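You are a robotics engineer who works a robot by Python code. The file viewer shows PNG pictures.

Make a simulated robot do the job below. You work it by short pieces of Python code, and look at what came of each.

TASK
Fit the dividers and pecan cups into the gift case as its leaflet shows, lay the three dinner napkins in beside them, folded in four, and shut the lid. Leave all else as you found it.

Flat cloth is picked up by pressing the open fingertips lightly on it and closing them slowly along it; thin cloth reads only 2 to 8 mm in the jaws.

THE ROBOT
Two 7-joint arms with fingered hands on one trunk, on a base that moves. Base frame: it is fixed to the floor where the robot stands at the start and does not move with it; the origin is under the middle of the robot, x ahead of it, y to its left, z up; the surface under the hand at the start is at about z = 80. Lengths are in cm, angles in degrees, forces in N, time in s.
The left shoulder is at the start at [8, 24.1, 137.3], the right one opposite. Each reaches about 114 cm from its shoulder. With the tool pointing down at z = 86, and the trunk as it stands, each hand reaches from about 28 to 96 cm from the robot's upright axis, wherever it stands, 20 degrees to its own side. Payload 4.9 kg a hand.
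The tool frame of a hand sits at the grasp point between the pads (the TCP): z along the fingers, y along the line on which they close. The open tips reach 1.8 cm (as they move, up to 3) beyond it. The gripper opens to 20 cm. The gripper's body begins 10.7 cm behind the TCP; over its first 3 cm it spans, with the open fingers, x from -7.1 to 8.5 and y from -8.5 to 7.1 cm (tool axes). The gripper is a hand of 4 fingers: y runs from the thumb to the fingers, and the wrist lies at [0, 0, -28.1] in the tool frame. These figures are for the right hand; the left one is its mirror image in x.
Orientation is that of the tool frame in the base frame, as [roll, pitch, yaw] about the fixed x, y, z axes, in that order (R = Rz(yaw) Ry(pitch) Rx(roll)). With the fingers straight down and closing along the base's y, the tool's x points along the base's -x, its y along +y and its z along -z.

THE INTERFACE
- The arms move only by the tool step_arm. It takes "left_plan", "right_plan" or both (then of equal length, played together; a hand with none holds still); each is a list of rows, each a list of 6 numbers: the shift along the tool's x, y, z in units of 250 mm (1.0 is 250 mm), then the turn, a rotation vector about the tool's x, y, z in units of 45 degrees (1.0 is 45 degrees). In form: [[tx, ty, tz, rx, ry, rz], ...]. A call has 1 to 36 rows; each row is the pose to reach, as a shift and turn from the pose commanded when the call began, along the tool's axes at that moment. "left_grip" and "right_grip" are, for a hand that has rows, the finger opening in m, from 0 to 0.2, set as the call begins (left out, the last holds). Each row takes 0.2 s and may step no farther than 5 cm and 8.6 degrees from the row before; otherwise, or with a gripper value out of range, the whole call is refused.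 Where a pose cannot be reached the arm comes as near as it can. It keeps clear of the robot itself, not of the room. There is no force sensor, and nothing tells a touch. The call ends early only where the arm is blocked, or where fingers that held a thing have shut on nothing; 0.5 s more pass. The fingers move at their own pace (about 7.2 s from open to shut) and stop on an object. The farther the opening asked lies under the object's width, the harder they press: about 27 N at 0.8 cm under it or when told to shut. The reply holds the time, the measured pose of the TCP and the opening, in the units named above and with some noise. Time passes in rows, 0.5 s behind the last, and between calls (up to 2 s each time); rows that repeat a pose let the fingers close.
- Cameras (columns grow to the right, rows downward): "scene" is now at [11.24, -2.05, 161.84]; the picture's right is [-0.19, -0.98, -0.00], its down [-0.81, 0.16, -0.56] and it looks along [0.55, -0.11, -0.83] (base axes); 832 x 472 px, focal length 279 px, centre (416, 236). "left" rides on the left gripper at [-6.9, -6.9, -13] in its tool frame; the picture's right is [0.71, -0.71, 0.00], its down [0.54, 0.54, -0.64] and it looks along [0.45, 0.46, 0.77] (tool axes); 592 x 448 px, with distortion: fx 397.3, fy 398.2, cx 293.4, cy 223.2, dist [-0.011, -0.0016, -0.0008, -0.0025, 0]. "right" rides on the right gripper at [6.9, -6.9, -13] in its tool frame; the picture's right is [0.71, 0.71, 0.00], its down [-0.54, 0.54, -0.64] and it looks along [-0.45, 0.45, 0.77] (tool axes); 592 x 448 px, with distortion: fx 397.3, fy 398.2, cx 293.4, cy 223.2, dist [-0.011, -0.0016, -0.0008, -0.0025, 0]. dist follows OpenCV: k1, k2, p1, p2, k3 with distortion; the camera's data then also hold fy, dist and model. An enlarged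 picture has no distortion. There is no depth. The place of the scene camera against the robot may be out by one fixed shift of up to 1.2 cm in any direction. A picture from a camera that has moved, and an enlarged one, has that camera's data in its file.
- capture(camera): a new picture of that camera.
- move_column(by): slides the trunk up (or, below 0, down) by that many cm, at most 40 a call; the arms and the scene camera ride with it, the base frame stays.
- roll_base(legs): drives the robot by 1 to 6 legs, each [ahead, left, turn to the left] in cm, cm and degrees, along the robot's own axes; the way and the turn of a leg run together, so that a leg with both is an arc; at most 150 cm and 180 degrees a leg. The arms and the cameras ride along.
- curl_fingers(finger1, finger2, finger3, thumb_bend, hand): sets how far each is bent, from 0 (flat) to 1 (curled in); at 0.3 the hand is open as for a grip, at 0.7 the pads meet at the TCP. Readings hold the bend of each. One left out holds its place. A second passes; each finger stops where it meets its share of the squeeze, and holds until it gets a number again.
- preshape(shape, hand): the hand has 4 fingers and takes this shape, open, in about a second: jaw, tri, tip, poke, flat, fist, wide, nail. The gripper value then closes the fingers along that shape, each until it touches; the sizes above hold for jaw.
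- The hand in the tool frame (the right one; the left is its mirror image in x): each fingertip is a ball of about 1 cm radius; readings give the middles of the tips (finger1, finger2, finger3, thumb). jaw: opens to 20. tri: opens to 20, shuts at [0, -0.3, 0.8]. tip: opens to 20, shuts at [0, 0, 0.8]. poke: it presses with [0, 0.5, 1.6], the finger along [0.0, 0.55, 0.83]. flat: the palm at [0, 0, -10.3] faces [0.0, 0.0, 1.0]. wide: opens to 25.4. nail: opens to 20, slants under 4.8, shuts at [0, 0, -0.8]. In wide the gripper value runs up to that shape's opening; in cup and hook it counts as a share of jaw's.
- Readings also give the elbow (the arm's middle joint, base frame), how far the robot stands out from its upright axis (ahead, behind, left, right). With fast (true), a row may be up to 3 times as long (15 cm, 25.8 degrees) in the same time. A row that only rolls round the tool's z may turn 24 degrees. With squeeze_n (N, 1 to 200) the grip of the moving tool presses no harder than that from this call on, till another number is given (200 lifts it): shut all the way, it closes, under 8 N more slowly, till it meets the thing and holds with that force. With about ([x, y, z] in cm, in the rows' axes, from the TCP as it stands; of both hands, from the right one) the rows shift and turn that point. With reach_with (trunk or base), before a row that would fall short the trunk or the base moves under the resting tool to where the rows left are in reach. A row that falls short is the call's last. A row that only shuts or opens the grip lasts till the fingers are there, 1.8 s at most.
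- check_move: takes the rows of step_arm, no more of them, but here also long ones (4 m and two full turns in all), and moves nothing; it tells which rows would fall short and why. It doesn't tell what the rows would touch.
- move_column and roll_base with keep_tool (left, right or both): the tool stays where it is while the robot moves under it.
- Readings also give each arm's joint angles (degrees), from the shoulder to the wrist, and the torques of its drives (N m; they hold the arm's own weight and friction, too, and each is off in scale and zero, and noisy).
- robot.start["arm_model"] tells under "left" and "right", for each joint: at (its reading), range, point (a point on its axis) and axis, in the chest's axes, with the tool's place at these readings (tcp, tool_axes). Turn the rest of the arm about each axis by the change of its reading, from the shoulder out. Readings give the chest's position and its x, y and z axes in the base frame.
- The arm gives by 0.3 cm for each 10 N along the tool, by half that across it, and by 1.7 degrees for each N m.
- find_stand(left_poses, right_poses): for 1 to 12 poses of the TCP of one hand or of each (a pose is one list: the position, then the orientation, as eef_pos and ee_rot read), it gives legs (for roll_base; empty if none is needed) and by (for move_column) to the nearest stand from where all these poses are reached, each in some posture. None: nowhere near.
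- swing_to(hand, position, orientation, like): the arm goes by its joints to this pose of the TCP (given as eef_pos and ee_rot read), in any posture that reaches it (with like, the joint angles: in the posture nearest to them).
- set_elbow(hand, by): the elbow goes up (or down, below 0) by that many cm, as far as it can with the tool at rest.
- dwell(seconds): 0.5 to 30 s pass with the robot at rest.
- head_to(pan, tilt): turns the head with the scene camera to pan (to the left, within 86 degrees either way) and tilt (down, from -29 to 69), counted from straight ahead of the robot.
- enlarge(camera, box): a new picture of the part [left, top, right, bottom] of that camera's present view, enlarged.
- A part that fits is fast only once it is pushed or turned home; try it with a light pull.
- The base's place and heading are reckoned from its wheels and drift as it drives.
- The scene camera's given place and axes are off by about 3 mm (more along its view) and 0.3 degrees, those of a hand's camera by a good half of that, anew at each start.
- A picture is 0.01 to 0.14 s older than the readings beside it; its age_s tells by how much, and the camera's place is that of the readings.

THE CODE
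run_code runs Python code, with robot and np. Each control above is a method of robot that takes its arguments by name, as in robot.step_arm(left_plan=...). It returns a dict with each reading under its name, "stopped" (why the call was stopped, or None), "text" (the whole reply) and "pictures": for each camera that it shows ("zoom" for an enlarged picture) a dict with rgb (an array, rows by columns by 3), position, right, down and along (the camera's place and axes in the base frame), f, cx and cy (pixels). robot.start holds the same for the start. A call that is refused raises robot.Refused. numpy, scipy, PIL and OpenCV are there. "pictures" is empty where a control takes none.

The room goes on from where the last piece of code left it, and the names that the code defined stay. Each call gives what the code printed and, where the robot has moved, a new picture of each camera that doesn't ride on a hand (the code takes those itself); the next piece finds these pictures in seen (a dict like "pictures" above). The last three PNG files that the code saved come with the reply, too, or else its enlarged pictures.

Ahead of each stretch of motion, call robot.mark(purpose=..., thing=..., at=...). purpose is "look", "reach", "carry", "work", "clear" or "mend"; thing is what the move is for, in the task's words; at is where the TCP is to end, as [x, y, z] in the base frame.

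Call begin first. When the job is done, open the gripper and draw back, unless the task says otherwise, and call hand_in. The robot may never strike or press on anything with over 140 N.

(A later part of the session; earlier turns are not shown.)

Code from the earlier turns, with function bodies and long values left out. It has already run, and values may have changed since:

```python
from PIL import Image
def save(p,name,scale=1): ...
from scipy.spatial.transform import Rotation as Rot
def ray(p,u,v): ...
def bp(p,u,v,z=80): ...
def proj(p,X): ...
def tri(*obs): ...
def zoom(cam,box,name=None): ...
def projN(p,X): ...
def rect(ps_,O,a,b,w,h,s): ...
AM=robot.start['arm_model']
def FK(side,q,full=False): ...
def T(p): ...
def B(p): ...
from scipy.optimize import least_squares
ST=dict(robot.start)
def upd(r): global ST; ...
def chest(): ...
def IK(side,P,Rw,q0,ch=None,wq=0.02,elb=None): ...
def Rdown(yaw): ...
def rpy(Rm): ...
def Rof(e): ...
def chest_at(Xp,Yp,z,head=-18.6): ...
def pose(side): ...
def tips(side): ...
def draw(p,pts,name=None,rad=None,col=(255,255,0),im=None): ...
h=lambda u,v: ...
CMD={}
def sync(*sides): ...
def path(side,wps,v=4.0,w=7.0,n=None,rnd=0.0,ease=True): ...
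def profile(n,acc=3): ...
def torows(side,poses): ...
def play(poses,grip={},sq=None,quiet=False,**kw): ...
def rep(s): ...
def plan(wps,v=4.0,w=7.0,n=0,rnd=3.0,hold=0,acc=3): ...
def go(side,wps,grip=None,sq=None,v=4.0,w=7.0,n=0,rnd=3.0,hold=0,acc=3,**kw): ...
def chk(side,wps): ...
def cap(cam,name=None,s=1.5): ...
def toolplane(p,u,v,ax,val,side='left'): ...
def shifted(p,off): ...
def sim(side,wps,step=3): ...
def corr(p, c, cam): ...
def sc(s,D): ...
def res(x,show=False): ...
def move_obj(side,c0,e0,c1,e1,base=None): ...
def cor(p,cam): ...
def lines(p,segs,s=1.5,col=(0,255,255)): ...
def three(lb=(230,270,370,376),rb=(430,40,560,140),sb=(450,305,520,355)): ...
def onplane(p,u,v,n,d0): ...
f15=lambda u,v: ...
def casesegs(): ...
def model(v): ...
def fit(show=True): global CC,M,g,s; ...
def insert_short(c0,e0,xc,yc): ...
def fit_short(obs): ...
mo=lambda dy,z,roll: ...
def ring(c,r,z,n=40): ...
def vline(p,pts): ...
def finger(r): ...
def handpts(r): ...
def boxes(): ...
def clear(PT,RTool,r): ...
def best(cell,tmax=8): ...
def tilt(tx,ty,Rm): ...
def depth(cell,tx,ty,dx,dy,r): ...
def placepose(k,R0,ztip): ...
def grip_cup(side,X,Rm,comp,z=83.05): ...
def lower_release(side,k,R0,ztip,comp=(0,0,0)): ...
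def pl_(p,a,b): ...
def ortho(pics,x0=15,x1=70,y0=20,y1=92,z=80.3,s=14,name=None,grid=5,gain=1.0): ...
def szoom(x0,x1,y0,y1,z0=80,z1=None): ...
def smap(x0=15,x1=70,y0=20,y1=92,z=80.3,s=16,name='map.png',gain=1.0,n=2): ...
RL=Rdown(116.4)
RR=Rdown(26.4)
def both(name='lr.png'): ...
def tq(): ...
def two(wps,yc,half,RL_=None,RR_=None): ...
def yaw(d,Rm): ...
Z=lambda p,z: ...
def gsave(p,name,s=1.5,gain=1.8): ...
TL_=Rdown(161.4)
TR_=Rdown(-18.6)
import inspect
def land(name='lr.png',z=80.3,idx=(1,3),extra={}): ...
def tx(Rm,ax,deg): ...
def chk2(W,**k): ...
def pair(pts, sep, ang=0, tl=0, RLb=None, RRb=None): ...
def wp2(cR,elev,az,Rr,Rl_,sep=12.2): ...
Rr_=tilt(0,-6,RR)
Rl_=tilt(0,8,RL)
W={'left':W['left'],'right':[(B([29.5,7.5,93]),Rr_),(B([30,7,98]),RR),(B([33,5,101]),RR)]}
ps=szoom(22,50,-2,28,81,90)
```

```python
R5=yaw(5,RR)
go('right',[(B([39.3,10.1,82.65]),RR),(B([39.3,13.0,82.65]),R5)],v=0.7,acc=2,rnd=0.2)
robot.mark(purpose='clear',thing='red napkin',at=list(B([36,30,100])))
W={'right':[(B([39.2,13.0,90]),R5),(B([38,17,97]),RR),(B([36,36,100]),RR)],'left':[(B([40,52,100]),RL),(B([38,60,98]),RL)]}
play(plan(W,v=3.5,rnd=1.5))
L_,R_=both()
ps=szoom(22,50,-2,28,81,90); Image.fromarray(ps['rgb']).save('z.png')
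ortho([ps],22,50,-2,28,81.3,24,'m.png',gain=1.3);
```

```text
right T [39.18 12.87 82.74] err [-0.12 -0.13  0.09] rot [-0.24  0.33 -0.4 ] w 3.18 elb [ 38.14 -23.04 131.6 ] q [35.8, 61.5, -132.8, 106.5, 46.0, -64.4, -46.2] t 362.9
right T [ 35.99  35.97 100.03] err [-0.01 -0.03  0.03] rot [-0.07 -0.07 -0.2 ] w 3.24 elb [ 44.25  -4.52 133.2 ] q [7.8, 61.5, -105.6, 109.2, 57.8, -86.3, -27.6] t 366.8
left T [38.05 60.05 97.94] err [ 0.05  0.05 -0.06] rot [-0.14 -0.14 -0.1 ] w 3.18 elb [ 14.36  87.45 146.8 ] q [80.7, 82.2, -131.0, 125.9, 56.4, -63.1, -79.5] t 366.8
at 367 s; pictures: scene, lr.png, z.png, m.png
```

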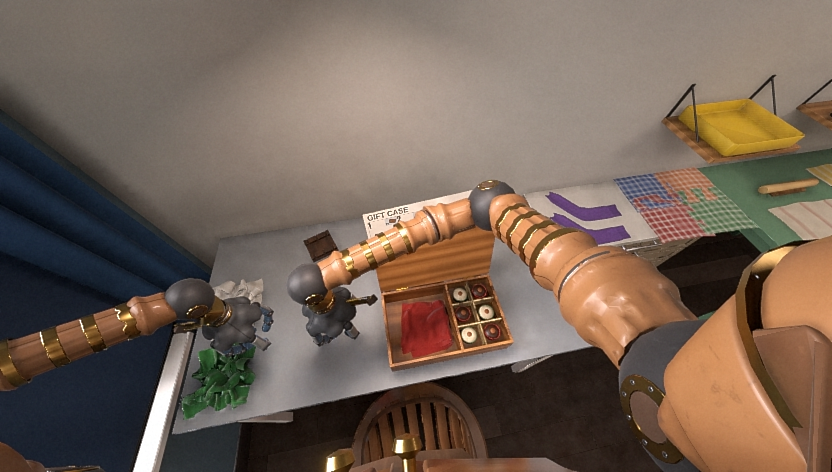

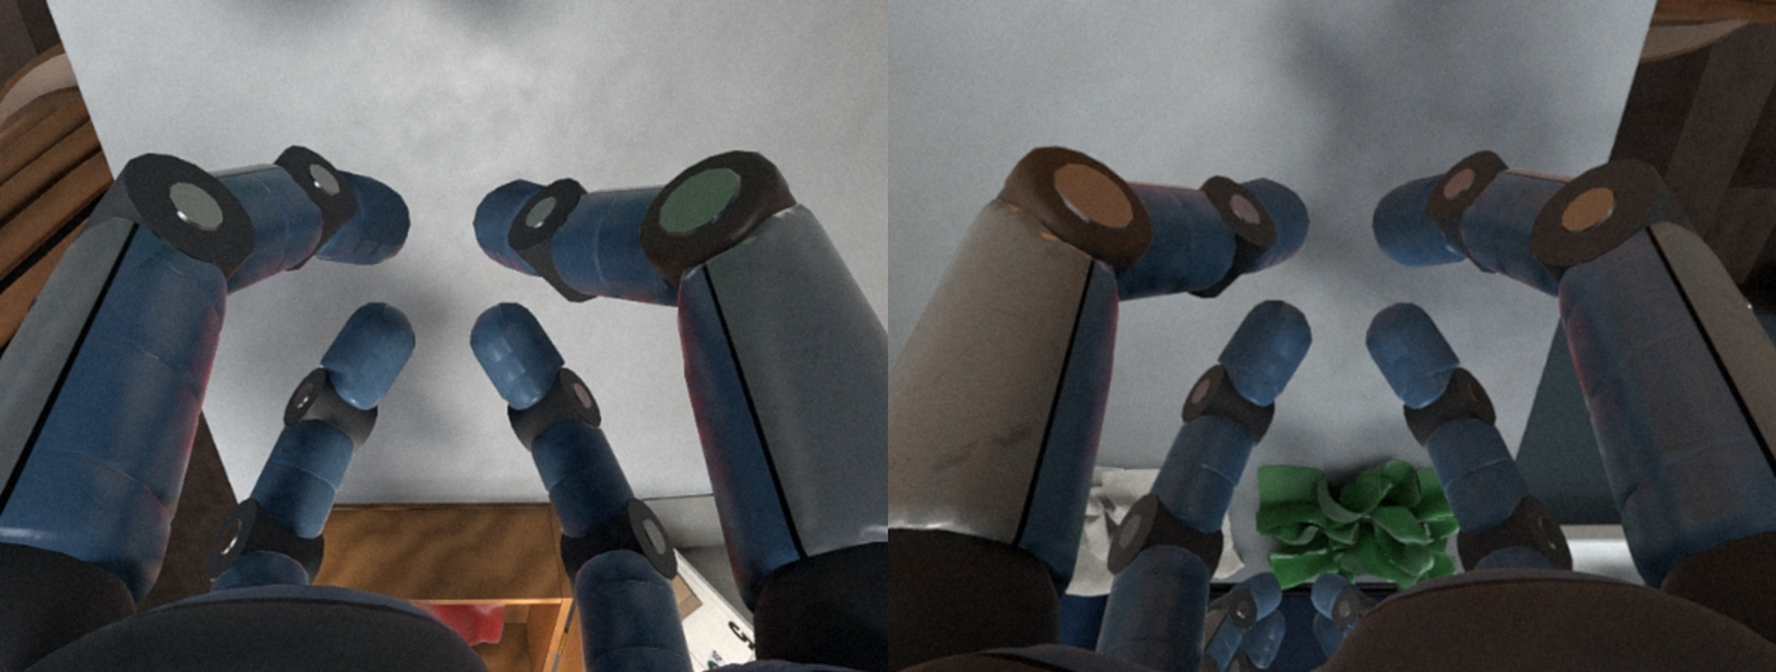

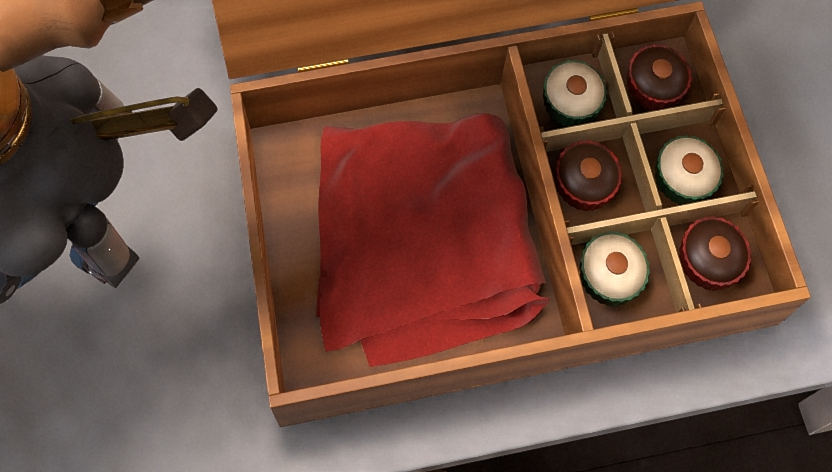

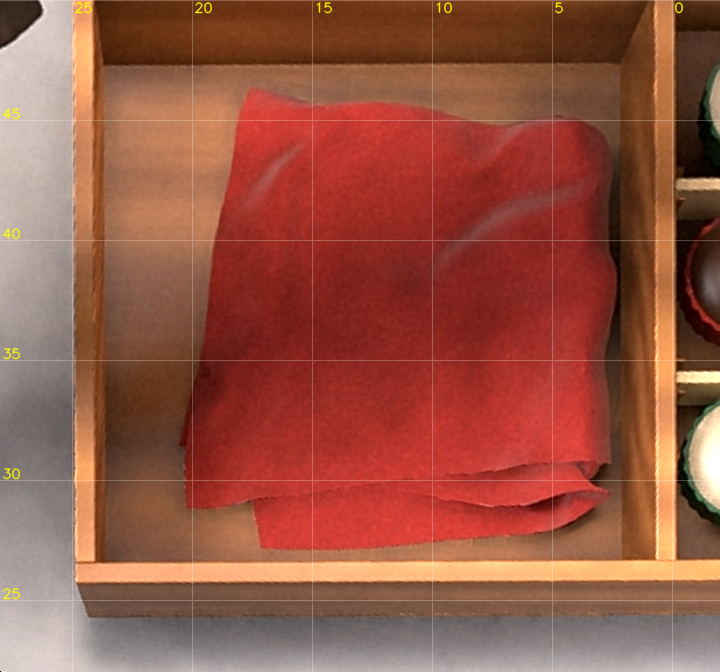

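```python
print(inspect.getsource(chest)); c0,Cx0=chest(); print(T(c0))
print([k for k in ST.keys()])
print(ST['text'] if 'text' in ST else '')
def sweep(side,P,Rm,dx=0,dy=0,dz=0,q0=None):
    ch=(c0+B([dx,dy,dz]),Cx0); rg=np.array(AM[side]['range']); out=[]
    q=np.array(ST[side+'_joint angles'] if q0 is None else q0,float)
    for j2 in (80,60,45,30,15):
        Pl=Cx0.T@(P-ch[0]); Rl=Cx0.T@Rm
        def f(x):
            p,A,pts=FK(side,x,True)
            return np.concatenate([p-Pl,30*Rot.from_matrix(Rl.T@A).as_rotvec(),[0.05*(x[1]-j2)]])
        s_=least_squares(f,np.clip(q,rg[:,0]+1,rg[:,1]-1),bounds=(rg[:,0],rg[:,1])); q=s_.x
        p,A,pts=FK(side,q,True); e=np.linalg.norm(s_.fun[:6])
        print('  ',q.round(0),round(e,2),'elb',T(Cx0@pts[3]+ch[0]).round(0))
for nm,side,P,Rm in [('L green far-left','left',B([41,84,82]),TL_),('R green far-right','right',B([41,72,82]),TR_),('L hang','left',B([31,60,115]),TL_),('R hang','right',B([31,36,115]),TR_),('L well','left',B([42,7,89]),RL),('R well','right',B([29,7,89]),RR)]:
    print(nm); sweep(side,P,Rm,dy=18)
```

```text
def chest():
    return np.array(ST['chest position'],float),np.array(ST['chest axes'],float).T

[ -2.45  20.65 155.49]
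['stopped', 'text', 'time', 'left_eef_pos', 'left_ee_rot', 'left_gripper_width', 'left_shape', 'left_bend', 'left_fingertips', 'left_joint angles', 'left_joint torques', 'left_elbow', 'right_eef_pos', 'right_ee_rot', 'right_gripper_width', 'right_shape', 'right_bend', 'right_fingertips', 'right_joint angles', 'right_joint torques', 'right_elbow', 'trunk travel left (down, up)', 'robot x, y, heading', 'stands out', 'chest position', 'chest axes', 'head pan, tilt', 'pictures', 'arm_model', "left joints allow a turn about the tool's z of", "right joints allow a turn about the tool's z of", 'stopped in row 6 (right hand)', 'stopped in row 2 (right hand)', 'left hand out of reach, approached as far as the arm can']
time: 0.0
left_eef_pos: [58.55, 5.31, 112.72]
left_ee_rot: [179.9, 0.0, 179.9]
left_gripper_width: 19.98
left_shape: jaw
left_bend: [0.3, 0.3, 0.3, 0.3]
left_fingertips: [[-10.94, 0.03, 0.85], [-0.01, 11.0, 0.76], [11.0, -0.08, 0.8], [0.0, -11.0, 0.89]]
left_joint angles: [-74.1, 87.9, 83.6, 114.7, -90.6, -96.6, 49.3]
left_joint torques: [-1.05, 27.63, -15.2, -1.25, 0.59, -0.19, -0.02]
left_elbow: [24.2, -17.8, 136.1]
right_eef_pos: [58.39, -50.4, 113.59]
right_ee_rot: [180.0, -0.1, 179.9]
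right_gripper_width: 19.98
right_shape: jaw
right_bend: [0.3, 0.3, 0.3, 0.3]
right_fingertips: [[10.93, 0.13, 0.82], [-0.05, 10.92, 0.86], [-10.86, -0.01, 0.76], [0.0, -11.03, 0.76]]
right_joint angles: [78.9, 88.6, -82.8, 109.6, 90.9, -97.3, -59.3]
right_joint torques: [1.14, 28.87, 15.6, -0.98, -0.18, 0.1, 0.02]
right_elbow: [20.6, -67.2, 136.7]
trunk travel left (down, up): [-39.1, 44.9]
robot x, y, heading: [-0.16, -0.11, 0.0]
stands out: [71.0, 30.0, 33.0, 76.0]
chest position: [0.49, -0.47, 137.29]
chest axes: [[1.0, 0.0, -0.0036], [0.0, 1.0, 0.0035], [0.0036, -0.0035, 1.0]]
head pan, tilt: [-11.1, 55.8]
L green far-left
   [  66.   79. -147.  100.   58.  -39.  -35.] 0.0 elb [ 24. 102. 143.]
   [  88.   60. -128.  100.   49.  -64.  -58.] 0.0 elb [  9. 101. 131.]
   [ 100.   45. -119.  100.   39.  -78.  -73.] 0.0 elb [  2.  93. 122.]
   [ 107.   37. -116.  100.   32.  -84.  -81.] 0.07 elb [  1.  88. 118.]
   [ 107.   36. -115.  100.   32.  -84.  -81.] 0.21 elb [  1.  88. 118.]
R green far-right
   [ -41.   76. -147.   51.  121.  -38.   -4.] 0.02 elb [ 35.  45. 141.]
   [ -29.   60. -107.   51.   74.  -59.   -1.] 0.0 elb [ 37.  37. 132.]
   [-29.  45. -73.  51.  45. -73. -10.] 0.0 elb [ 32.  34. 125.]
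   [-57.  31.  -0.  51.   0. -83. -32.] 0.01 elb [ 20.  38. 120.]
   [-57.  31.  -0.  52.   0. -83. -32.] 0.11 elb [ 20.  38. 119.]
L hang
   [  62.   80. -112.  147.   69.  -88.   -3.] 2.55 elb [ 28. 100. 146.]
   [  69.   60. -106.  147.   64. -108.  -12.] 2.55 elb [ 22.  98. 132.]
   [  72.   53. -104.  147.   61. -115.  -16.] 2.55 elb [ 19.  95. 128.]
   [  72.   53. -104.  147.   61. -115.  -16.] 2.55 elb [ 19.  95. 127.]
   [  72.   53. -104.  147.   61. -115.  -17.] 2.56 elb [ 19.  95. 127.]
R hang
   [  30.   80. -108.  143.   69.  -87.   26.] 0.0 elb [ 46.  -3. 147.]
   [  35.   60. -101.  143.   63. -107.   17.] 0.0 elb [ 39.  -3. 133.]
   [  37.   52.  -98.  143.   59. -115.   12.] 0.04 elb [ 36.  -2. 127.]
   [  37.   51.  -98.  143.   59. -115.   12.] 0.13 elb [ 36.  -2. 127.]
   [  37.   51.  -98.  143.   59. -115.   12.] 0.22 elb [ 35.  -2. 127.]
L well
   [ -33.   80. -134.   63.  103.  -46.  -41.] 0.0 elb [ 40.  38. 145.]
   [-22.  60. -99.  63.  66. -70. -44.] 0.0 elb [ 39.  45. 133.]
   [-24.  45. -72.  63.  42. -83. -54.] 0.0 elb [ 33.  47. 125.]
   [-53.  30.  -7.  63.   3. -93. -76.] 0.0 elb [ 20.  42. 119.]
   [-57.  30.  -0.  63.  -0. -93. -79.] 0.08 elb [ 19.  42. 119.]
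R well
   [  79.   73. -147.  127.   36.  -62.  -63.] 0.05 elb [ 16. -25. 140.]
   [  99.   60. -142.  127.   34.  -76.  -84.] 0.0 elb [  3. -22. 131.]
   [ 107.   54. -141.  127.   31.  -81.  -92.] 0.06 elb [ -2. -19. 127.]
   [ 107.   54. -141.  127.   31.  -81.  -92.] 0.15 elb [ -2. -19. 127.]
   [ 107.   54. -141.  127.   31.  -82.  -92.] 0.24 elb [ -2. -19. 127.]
at 367 s; pictures: none, as the robot has not moved
```

```python
p=cor(cap('scene'),'scene')
pz=cor(zoom('scene',[100,290,260,472],'z.png'),'scene')
for z_ in (75,85,95): print(z_,T(bp(p,192,334,z_)).round(0),T(bp(p,174,334,z_)).round(0),T(bp(p,160,470,z_)).round(0))
for z_ in (75,85,95): print('R',z_,T(bp(R_,*f15(1600-888,527),z_)).round(0),T(bp(R_,*f15(1600-888,565),z_)).round(0))
def sim2(side,wps,off,q0,P0=None,step=3):
    ch=(c0+B(off),Cx0); sv=CMD[side]
    if P0 is not None: CMD[side]=P0
    pp=plan({side:wps})[side]; CMD[side]=sv; q=np.array(q0,float)
    for i,(P,Rm) in enumerate(pp):
        q,e,pts=IK(side,P,Rm,q,ch)
        if i%step==0 or i==len(pp)-1: print(i,T(P).round(1),q.round(0),round(e,2),'elb',T(pts[3]).round(0))
    return q
sweep('left',*CMD['left'])
```

```text
75 [51. 95. 75.] [ 52. 101.  75.] [12. 94. 75.]
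85 [47. 88. 85.] [48. 94. 85.] [12. 87. 85.]
95 [43. 81. 95.] [44. 86. 95.] [11. 80. 95.]
R 75 [ 5. 87. 75.] [ 3. 95. 75.]
R 85 [13. 71. 85.] [12. 77. 85.]
R 95 [22. 55. 95.] [20. 59. 95.]
   [  82.   80. -129.  126.   56.  -66.  -81.] 0.0 elb [ 14.  88. 145.]
   [  96.   60. -120.  126.   49.  -87.  -97.] 0.0 elb [  4.  83. 131.]
   [ 106.   45. -116.  126.   40. -100. -110.] 0.0 elb [ -0.  75. 122.]
   [ 107.   43. -115.  126.   39. -101. -111.] 0.15 elb [ -1.  74. 121.]
   [ 107.   42. -115.  125.   38. -102. -112.] 0.31 elb [ -0.  74. 121.]
at 367 s; pictures: z.png
```

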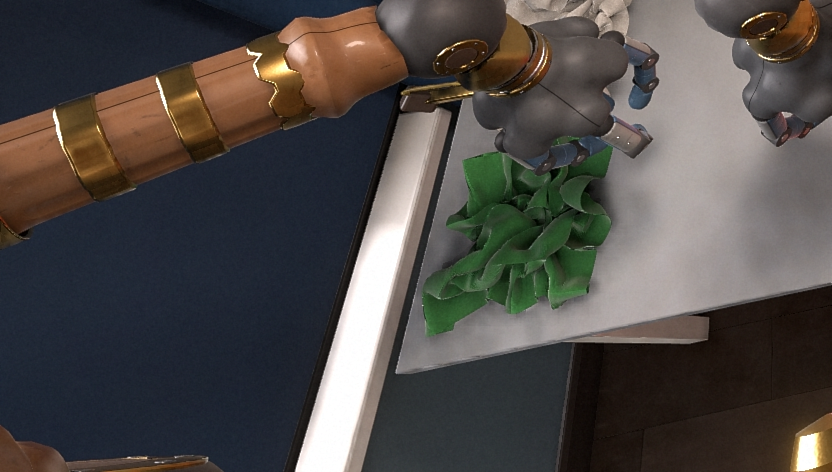

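```python
off=[0,12.5,-7.5]
qL=sim2('left',[(B([41,83,88]),TL_),(B([41,84,82]),TL_),(B([40,84,88]),TL_)],off,[96,60,-120,126,49,-87,-97],P0=(B([38,72.5,90.5]),RL))
qR=sim2('right',[(B([41,70,88]),TR_),(B([41,72,82]),TR_),(B([40,62,88]),TR_)],off,ST['right_joint angles'],P0=(B([36,48.5,92.5]),RR))
print('hang, column +18')
off=[0,12.5,10.5]
qL=sim2('left',[(B([33,60,115]),TL_),(B([30,60,113]),TL_),(B([50,60,95]),TL_),(B([30,60,83]),TL_)],off,qL,P0=(B([40,84,106]),TL_))
qR=sim2('right',[(B([33,36,115]),TR_),(B([30,36,113]),TR_),(B([50,36,95]),TR_),(B([30,36,83]),TR_)],off,qR,P0=(B([40,62,106]),TR_))
print('well')
sim2('left',[(B([46,47,82]),RL),(B([44,45,99]),RL),(B([42,8,89]),RL)],off,qL,P0=(B([30,60,83]),TL_),step=5)
sim2('right',[(B([31,47,82]),RR),(B([30,45,99]),RR),(B([29,8,89]),RR)],off,qR,P0=(B([30,36,83]),TR_),step=5);
```

```text
0 [38.1 72.8 90.4] [  96.   60. -120.  125.   49.  -87.  -96.] 0.0 elb [  4.  95. 123.]
3 [39.1 76.4 89.6] [  99.   57. -117.  121.   49.  -88.  -88.] 0.0 elb [  2.  94. 122.]
6 [40.4 81.  88.4] [ 102.   54. -112.  116.   48.  -89.  -78.] 0.0 elb [  1.  93. 120.]
9 [40.8 83.8 84.4] [ 103.   51. -112.  109.   46.  -86.  -75.] 0.0 elb [  0.  91. 118.]
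12 [40. 84. 88.] [ 104.   53. -111.  113.   48.  -89.  -74.] 0.0 elb [ -1.  92. 120.]
0 [36.1 49.1 92.4] [   8.   61. -105.  108.   58.  -86.  -28.] 0.0 elb [ 44.   9. 126.]
3 [37.9 56.8 90.8] [ -3.  58. -98.  95.  58. -86. -16.] 0.0 elb [ 43.  16. 124.]
6 [40.2 66.7 88.6] [-19.  58. -88.  73.  59. -82.  -2.] 0.0 elb [ 40.  26. 124.]
9 [40.8 69.9 83.7] [-27.  56. -86.  59.  59. -76.  -1.] 0.0 elb [ 37.  30. 124.]
12 [40.1 62.6 87.7] [-12.  55. -91.  80.  56. -84.   5.] 0.0 elb [ 40.  22. 123.]
13 [40. 62. 88.] [-11.  55. -91.  82.  56. -84.   6.] 0.0 elb [ 41.  21. 123.]
hang, column +18
0 [ 39.8  83.4 106.2] [ 104.   53. -111.  114.   48.  -89.  -73.] 0.0 elb [ -1.  92. 138.]
3 [ 37.5  75.4 109.2] [ 105.   51. -115.  126.   45.  -96.  -64.] 0.0 elb [ -1.  91. 136.]
6 [ 34.4  65.  113.1] [ 102.   47. -120.  137.   40. -105.  -51.] 0.0 elb [  1.  89. 133.]
9 [ 32.3  60.  111.3] [ 101.   44. -127.  139.   35. -105.  -45.] 0.0 elb [  2.  87. 132.]
12 [ 40.3  60.  103.7] [  93.   39. -121.  122.   33.  -98.  -51.] 0.0 elb [  7.  84. 130.]
15 [47.9 60.  96.1] [  81.   34. -111.  103.   31.  -90.  -57.] 0.0 elb [ 12.  81. 128.]
18 [41.5 60.  89.9] [  90.   36. -126.  102.   28.  -81.  -54.] 0.0 elb [  8.  82. 128.]
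21 [32.2 60.  84.3] [  99.   40. -143.  103.   24.  -71.  -49.] 0.0 elb [  3.  84. 129.]
23 [30. 60. 83.] [ 101.   41. -146.  102.   23.  -69.  -47.] 0.0 elb [  2.  84. 130.]
0 [ 39.8  61.4 106.2] [-10.  55. -92.  83.  56. -84.   6.] 0.0 elb [ 41.  20. 141.]
3 [ 37.6  53.  109.1] [  3.  55. -98. 101.  54. -90.  10.] 0.0 elb [ 42.  12. 140.]
6 [ 34.7  42.3 112.8] [  20.   56. -106.  119.   53.  -94.   14.] 0.0 elb [ 41.   1. 140.]
9 [ 32.   36.1 112. ] [  29.   57. -114.  127.   50.  -93.   15.] 0.0 elb [ 39.  -5. 141.]
12 [ 39.7  36.  104.3] [  29.   57. -115.  112.   50.  -83.    4.] 0.0 elb [ 39.  -5. 140.]
15 [47.7 36.  96.5] [  25.   55. -113.   94.   51.  -73.   -8.] 0.0 elb [ 39.  -2. 139.]
18 [41.8 36.  90.1] [  26.   49. -119.   92.   45.  -69.   -4.] 0.0 elb [ 36.  -1. 135.]
21 [32.2 36.  84.3] [  28.   43. -128.   92.   36.  -67.    4.] 0.0 elb [ 32.  -1. 132.]
23 [30. 36. 83.] [  28.   41. -130.   92.   33.  -66.    5.] 0.0 elb [ 31.  -0. 131.]
well
0 [30.4 59.7 83. ] [ 100.   40. -146.  102.   23.  -69.  -48.] 0.0 elb [  2.  84. 129.]
5 [40.8 51.2 82.3] [  75.   32. -127.   90.   27.  -72.  -73.] 0.0 elb [ 14.  78. 127.]
10 [44.7 45.7 92.9] [  62.   35. -116.  101.   31.  -85.  -81.] 0.0 elb [ 19.  78. 128.]
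15 [43.3 32.3 95.6] [  41.   28. -102.   98.   28.  -92.  -72.] 0.0 elb [ 23.  68. 126.]
20 [42.3 13.6 90.5] [ -5.  34. -80.  71.  34. -80. -60.] 0.0 elb [ 30.  52. 129.]
23 [42.  8. 89.] [-18.  38. -75.  59.  38. -74. -58.] 0.0 elb [ 31.  45. 131.]
0 [30.  36.3 83. ] [  28.   41. -129.   91.   34.  -66.    5.] 0.0 elb [ 31.  -0. 131.]
5 [30.7 43.4 82.3] [   9.   44. -123.   83.   41.  -62.  -19.] 0.0 elb [ 35.   9. 132.]
10 [30.4 45.7 92.9] [   7.   53. -121.   97.   46.  -70.  -26.] 0.0 elb [ 40.   9. 138.]
15 [29.7 32.3 95.6] [  25.   61. -135.  114.   41.  -68.  -23.] 0.0 elb [ 41.  -3. 142.]
20 [29.2 13.6 90.5] [  68.   56. -147.  115.   29.  -67.  -55.] 0.0 elb [ 21. -22. 138.]
23 [29.  8. 89.] [  94.   48. -147.  113.   26.  -71.  -80.] 0.13 elb [  6. -22. 134.]
at 367 s; pictures: none, as the robot has not moved
```

```python
robot.mark(purpose='reach',thing='green napkin',at=list(B([41,72,82])))
upd(robot.set_elbow(hand='left',by=-16)); sync('left','right'); rep('left')
upd(robot.roll_base(legs=[[0,12.5,0]])); sync('left','right'); rep('left'); rep('right')
upd(robot.move_column(by=-7.5)); sync('left','right'); rep('left'); rep('right')
print(T(chest()[0]),ST['robot x, y, heading'])
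play(plan({'left':[(B([40,83,92]),TL_)],'right':[(B([40,55,91]),TR_)]},v=3,w=8))
for s_ in ('left','right'): upd(robot.preshape(shape='tip',hand=s_))
sync('left','right')
L_,R_=both()
ortho([L_,R_],18,68,58,94,80.3,18,'m2.png',gain=1.3);
smap(18,68,58,94,80.3,18,'m.png',1.3);
```

```text
left T [38.12 60.01 97.97] err [0. 0. 0.] rot [0. 0. 0.] w 3.18 elb [  3.59  82.77 132.  ] q [96.4, 61.1, -120.2, 125.8, 49.2, -85.5, -96.9] t 368.6
left T [37.97 71.04 97.96] err [0. 0. 0.] rot [0. 0. 0.] w 3.18 elb [  3.46  93.8  132.1 ] q [96.4, 61.1, -120.3, 125.8, 49.2, -85.4, -96.8] t 371.4
right T [ 35.79  47.05 100.05] err [0. 0. 0.] rot [0. 0. 0.] w 3.24 elb [ 44.13   6.51 133.1 ] q [7.7, 61.5, -105.5, 109.1, 57.8, -86.3, -27.6] t 371.4
left T [37.95 71.   90.53] err [0. 0. 0.] rot [0. 0. 0.] w 3.18 elb [  3.46  93.8  124.6 ] q [96.4, 61.1, -120.2, 125.8, 49.2, -85.5, -96.9] t 372.9
right T [35.74 47.01 92.61] err [0. 0. 0.] rot [0. 0. 0.] w 3.24 elb [ 44.13   6.51 125.7 ] q [7.7, 61.4, -105.5, 109.2, 57.8, -86.3, -27.6] t 372.9
[ -2.68  31.63 148.02] [6.95, 30.3, -17.7]
left T [40.06 82.99 91.98] err [ 0.06 -0.01 -0.02] rot [-0.1  0.1 -0.1] w 3.18 elb [  0.52  94.71 126.6 ] q [100.8, 63.4, -111.8, 116.5, 56.5, -84.4, -68.2] t 375.1
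right T [40.07 55.03 90.92] err [ 0.07  0.03 -0.08] rot [ 0.   0.1 -0.1] w 3.24 elb [ 41.01  13.27 121.7 ] q [-2.3, 54.1, -92.1, 92.7, 54.0, -89.8, 6.6] t 375.1
at 377 s; pictures: scene, lr.png, m2.png, m.png
```

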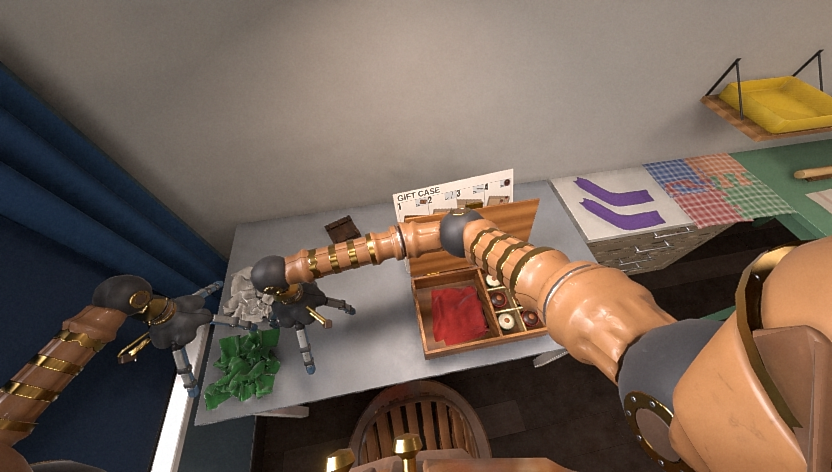

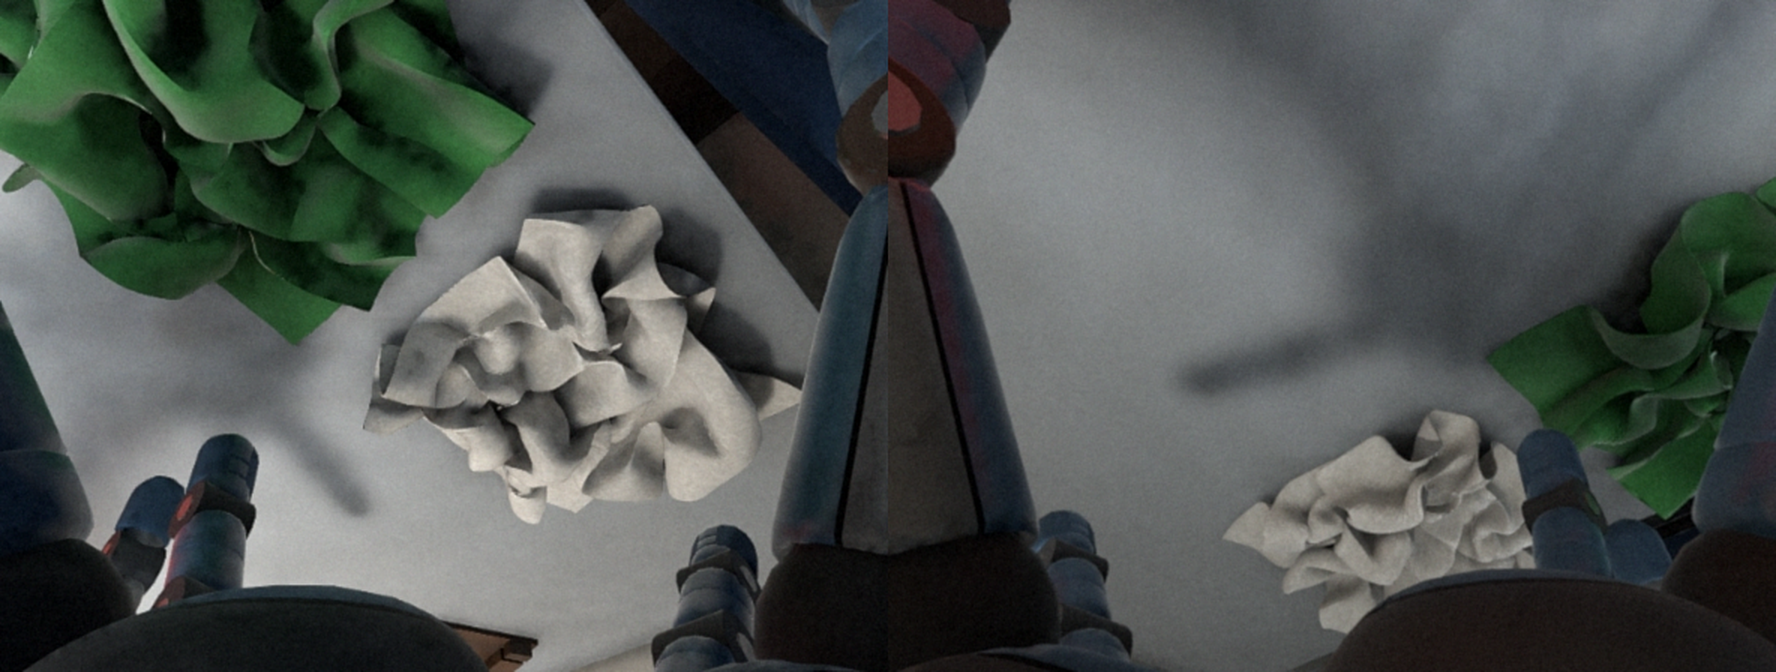

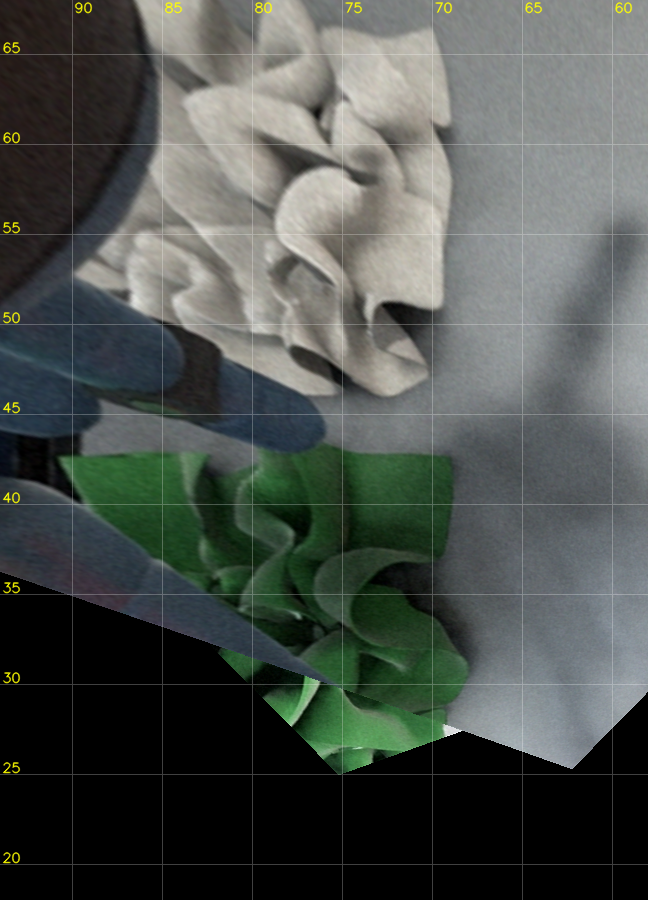

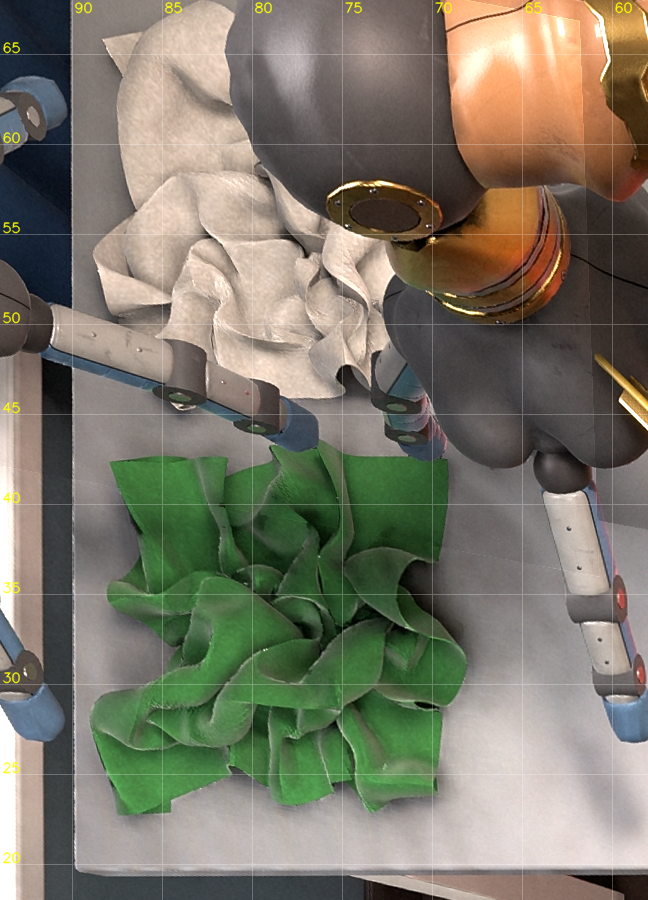

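```python
ps=szoom(36,48,66,90,80,83); Image.fromarray(ps['rgb']).save('z.png')
for nm,l_,r_ in [('far-left',(533,124),(1663,515)),('far-right',(297,343),(1486,357))]:
    X,e=tri((L_,*f15(*l_)),(R_,*f15(r_[0]-888,r_[1]))); print(nm,T(X),e, proj(ps,X))
pz=zoom('left',[230,20,400,170],'z2.png')
```

```text
far-left [41.65 86.41 82.37] [0.03, 0.03] [190.25 275.69]
far-right [42.67 69.18 80.09] [0.01, 0.01] [709.8  178.46]
at 377 s; pictures: z.png, z2.png
```

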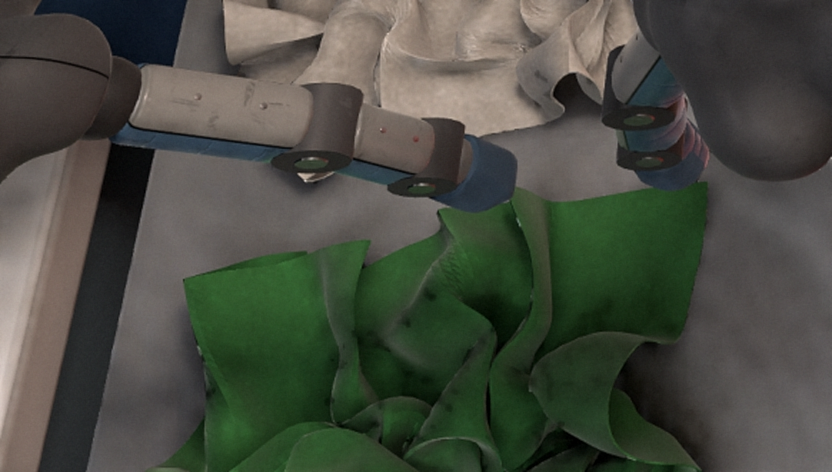

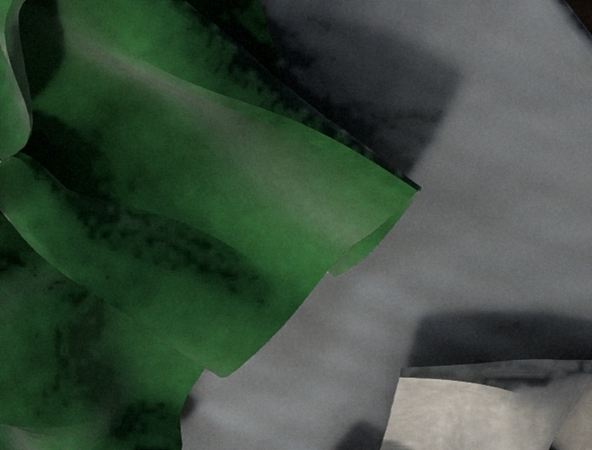

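```python
gR=np.array([41.4,72.35])
W={'left':[(B([41,89,93]),TL_)],'right':[(B([41,58,90]),TR_),(Z(gR,85.5),TR_)]}
pp=plan(W,n=30,acc=5)
pl=plan({'left':W['left']},n=12)['left']; pp['left']=pl+[pl[-1]]*18
play(pp,{'left':3.2,'right':3.0})
L_,R_=land()
```

```text
left T [40.99 88.8  92.94] err [-0.01 -0.2  -0.06] rot [ 0.1 -0.1  0.2] w 3.18 elb [  0.1   95.63 128.4 ] q [101.3, 65.6, -108.5, 111.0, 60.1, -82.7, -74.8] t 383.4
right T [41.39 72.32 85.48] err [-0.01 -0.03 -0.02] rot [ 0.   0.1 -0.1] w 3.0 elb [ 34.22  32.83 125.3 ] q [-34.5, 58.5, -80.2, 49.5, 59.5, -76.6, -4.5] t 383.4
at 383 s; pictures: scene, lr.png
```

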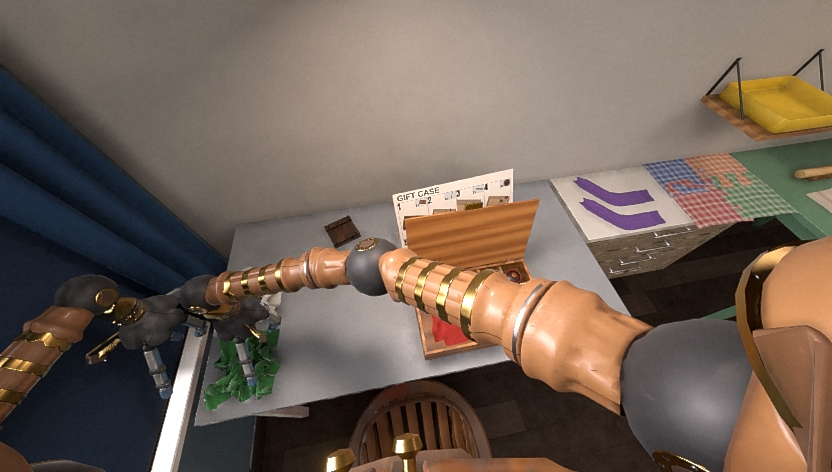

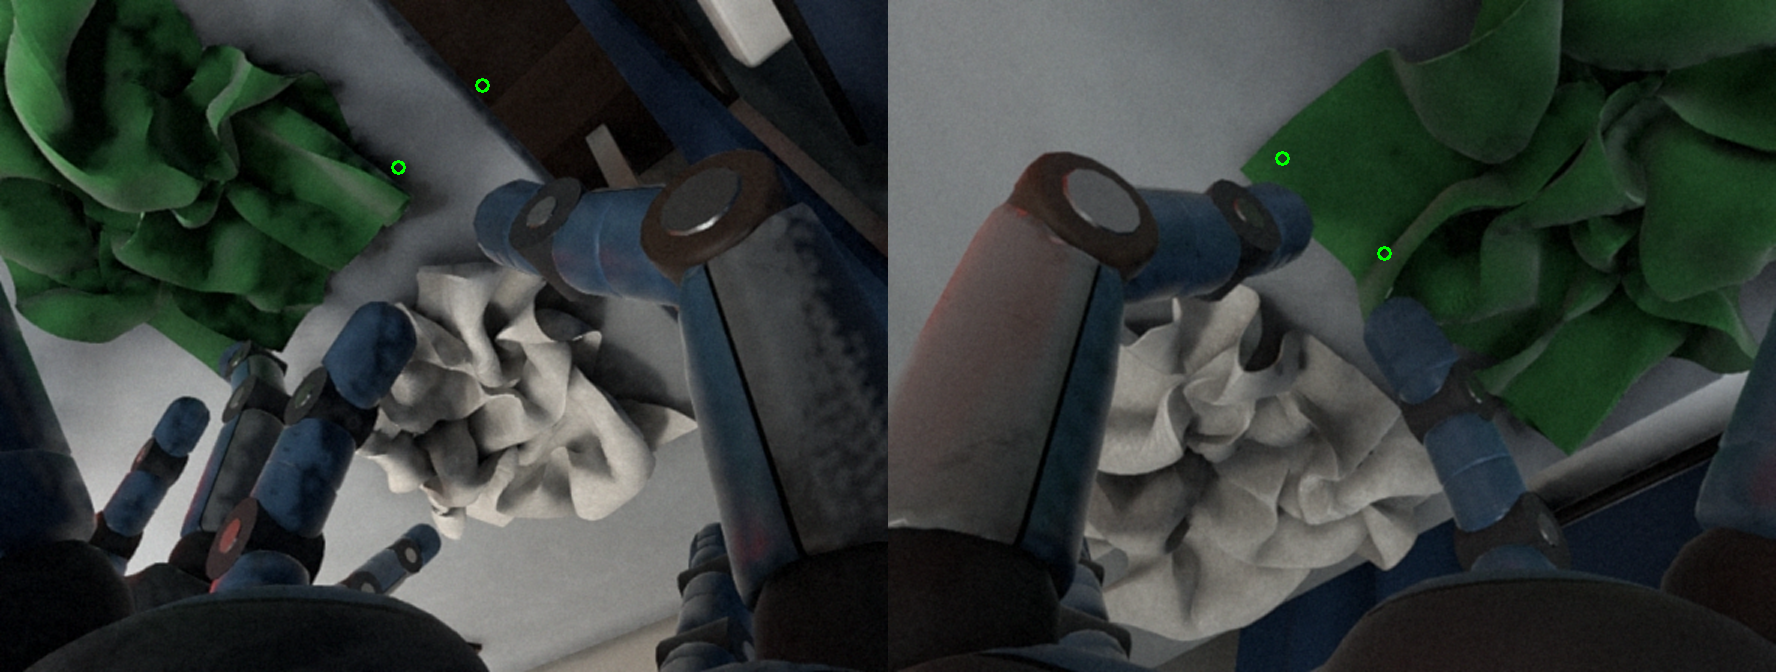

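```python
gR=np.array([41.4,72.2])
go('right',[(Z(gR,81.7),TR_)],v=1.2,acc=2)
go('right',[(Z(gR,81.7),TR_)],n=6,grip=0,sq=12)
robot.mark(purpose='work',thing='green napkin',at=list(B([39,52,85])))
go('right',[(Z(gR+[0,-0.5],84),TR_),(B([40.5,66,85.5]),TR_),(B([39,52,85.5]),TR_)],v=1.8,acc=3,rnd=1)
L_,R_=both()
smap(18,68,44,94,80.3,16,'m.png',1.3);
```

```text
right T [41.43 72.32 82.06] err [0.03 0.12 0.36] rot [ 0.4  0.1 -0. ] w 3.09 elb [ 32.51  33.84 124.3 ] q [-37.3, 56.9, -79.1, 43.2, 59.2, -72.7, -7.3] t 385.1
right T [41.45 72.29 81.95] err [0.05 0.09 0.25] rot [ 0.3 -0.  -0.1] w 0.36 elb [ 32.47  33.93 124.3 ] q [-37.5, 56.9, -79.1, 43.0, 59.2, -72.7, -7.3] t 388.1
STOPPED stopped in row 7 (right hand): the held thing left the tool; the commanded pose is now the measured one
right T [40.5  65.7  85.43] err [0. 0. 0.] rot [0. 0. 0.] w 0.0 elb [ 37.81  24.96 122.8 ] q [-21.3, 55.4, -86.5, 68.1, 56.0, -80.1, 2.0] t 389.8
at 390 s; pictures: scene, lr.png, m.png
```

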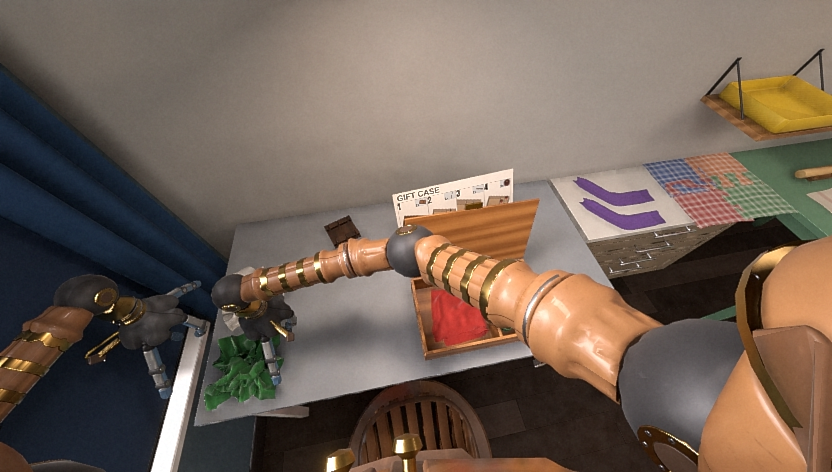

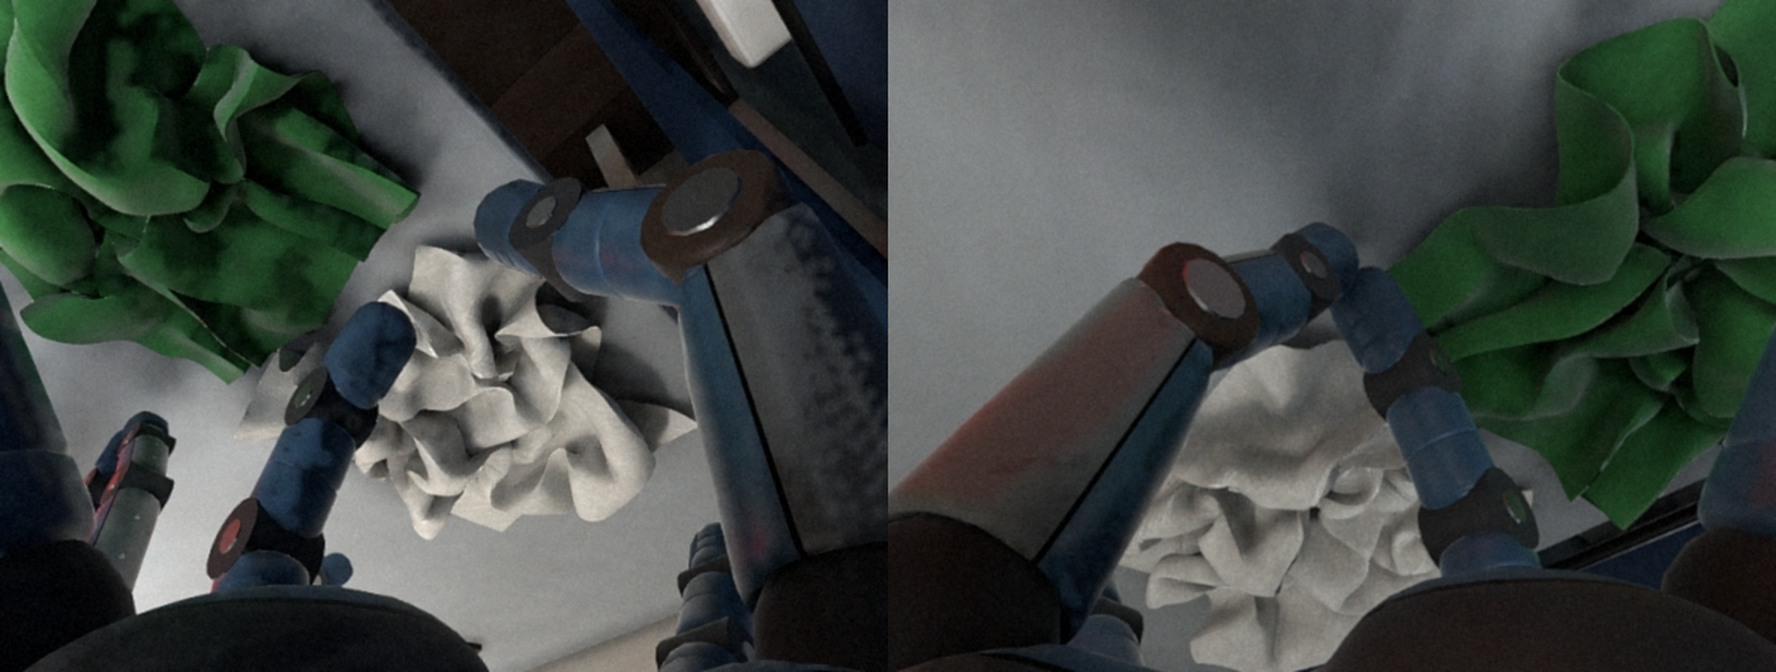

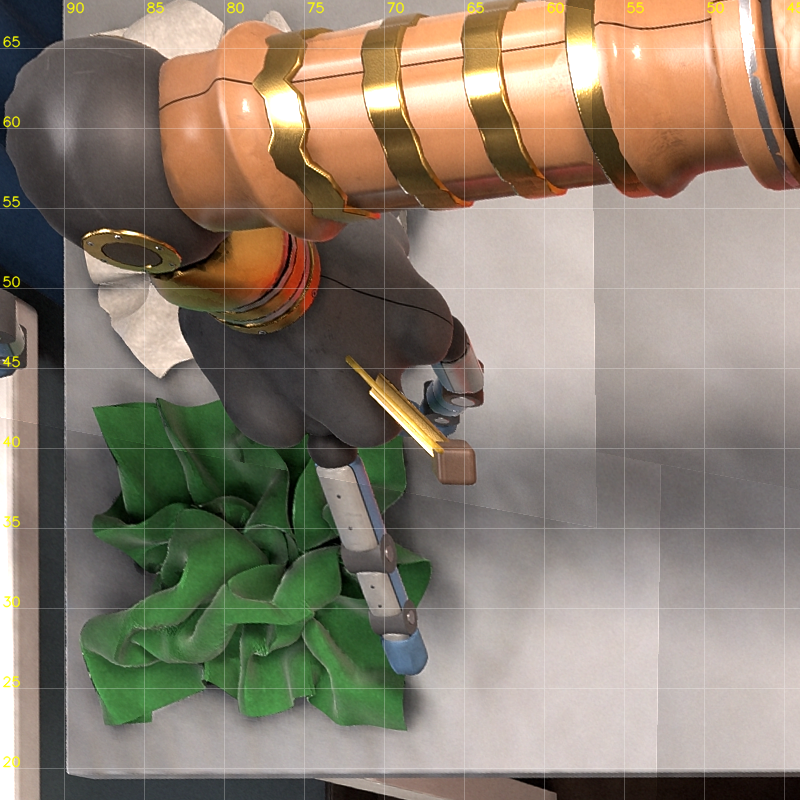

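```python
robot.mark(purpose='mend',thing='green napkin',at=list(B([40.5,72,82])))
go('right',[(B([40,68,88]),TR_)],n=9,grip=5.5)
L_,R_=both()
ortho([R_],28,62,60,92,80.3,22,'m2.png',gain=1.5);
ortho([L_],28,62,60,92,80.3,22,'m.png',gain=1.5);
```

```text
right T [40.   67.97 88.04] err [ 0.   -0.03  0.04] rot [ 0.3 -0.  -0.1] w 5.52 elb [ 37.68  26.92 124.1 ] q [-24.3, 57.2, -84.2, 66.7, 57.3, -81.9, 2.3] t 392.7
at 393 s; pictures: scene, lr.png, m2.png, m.png
```

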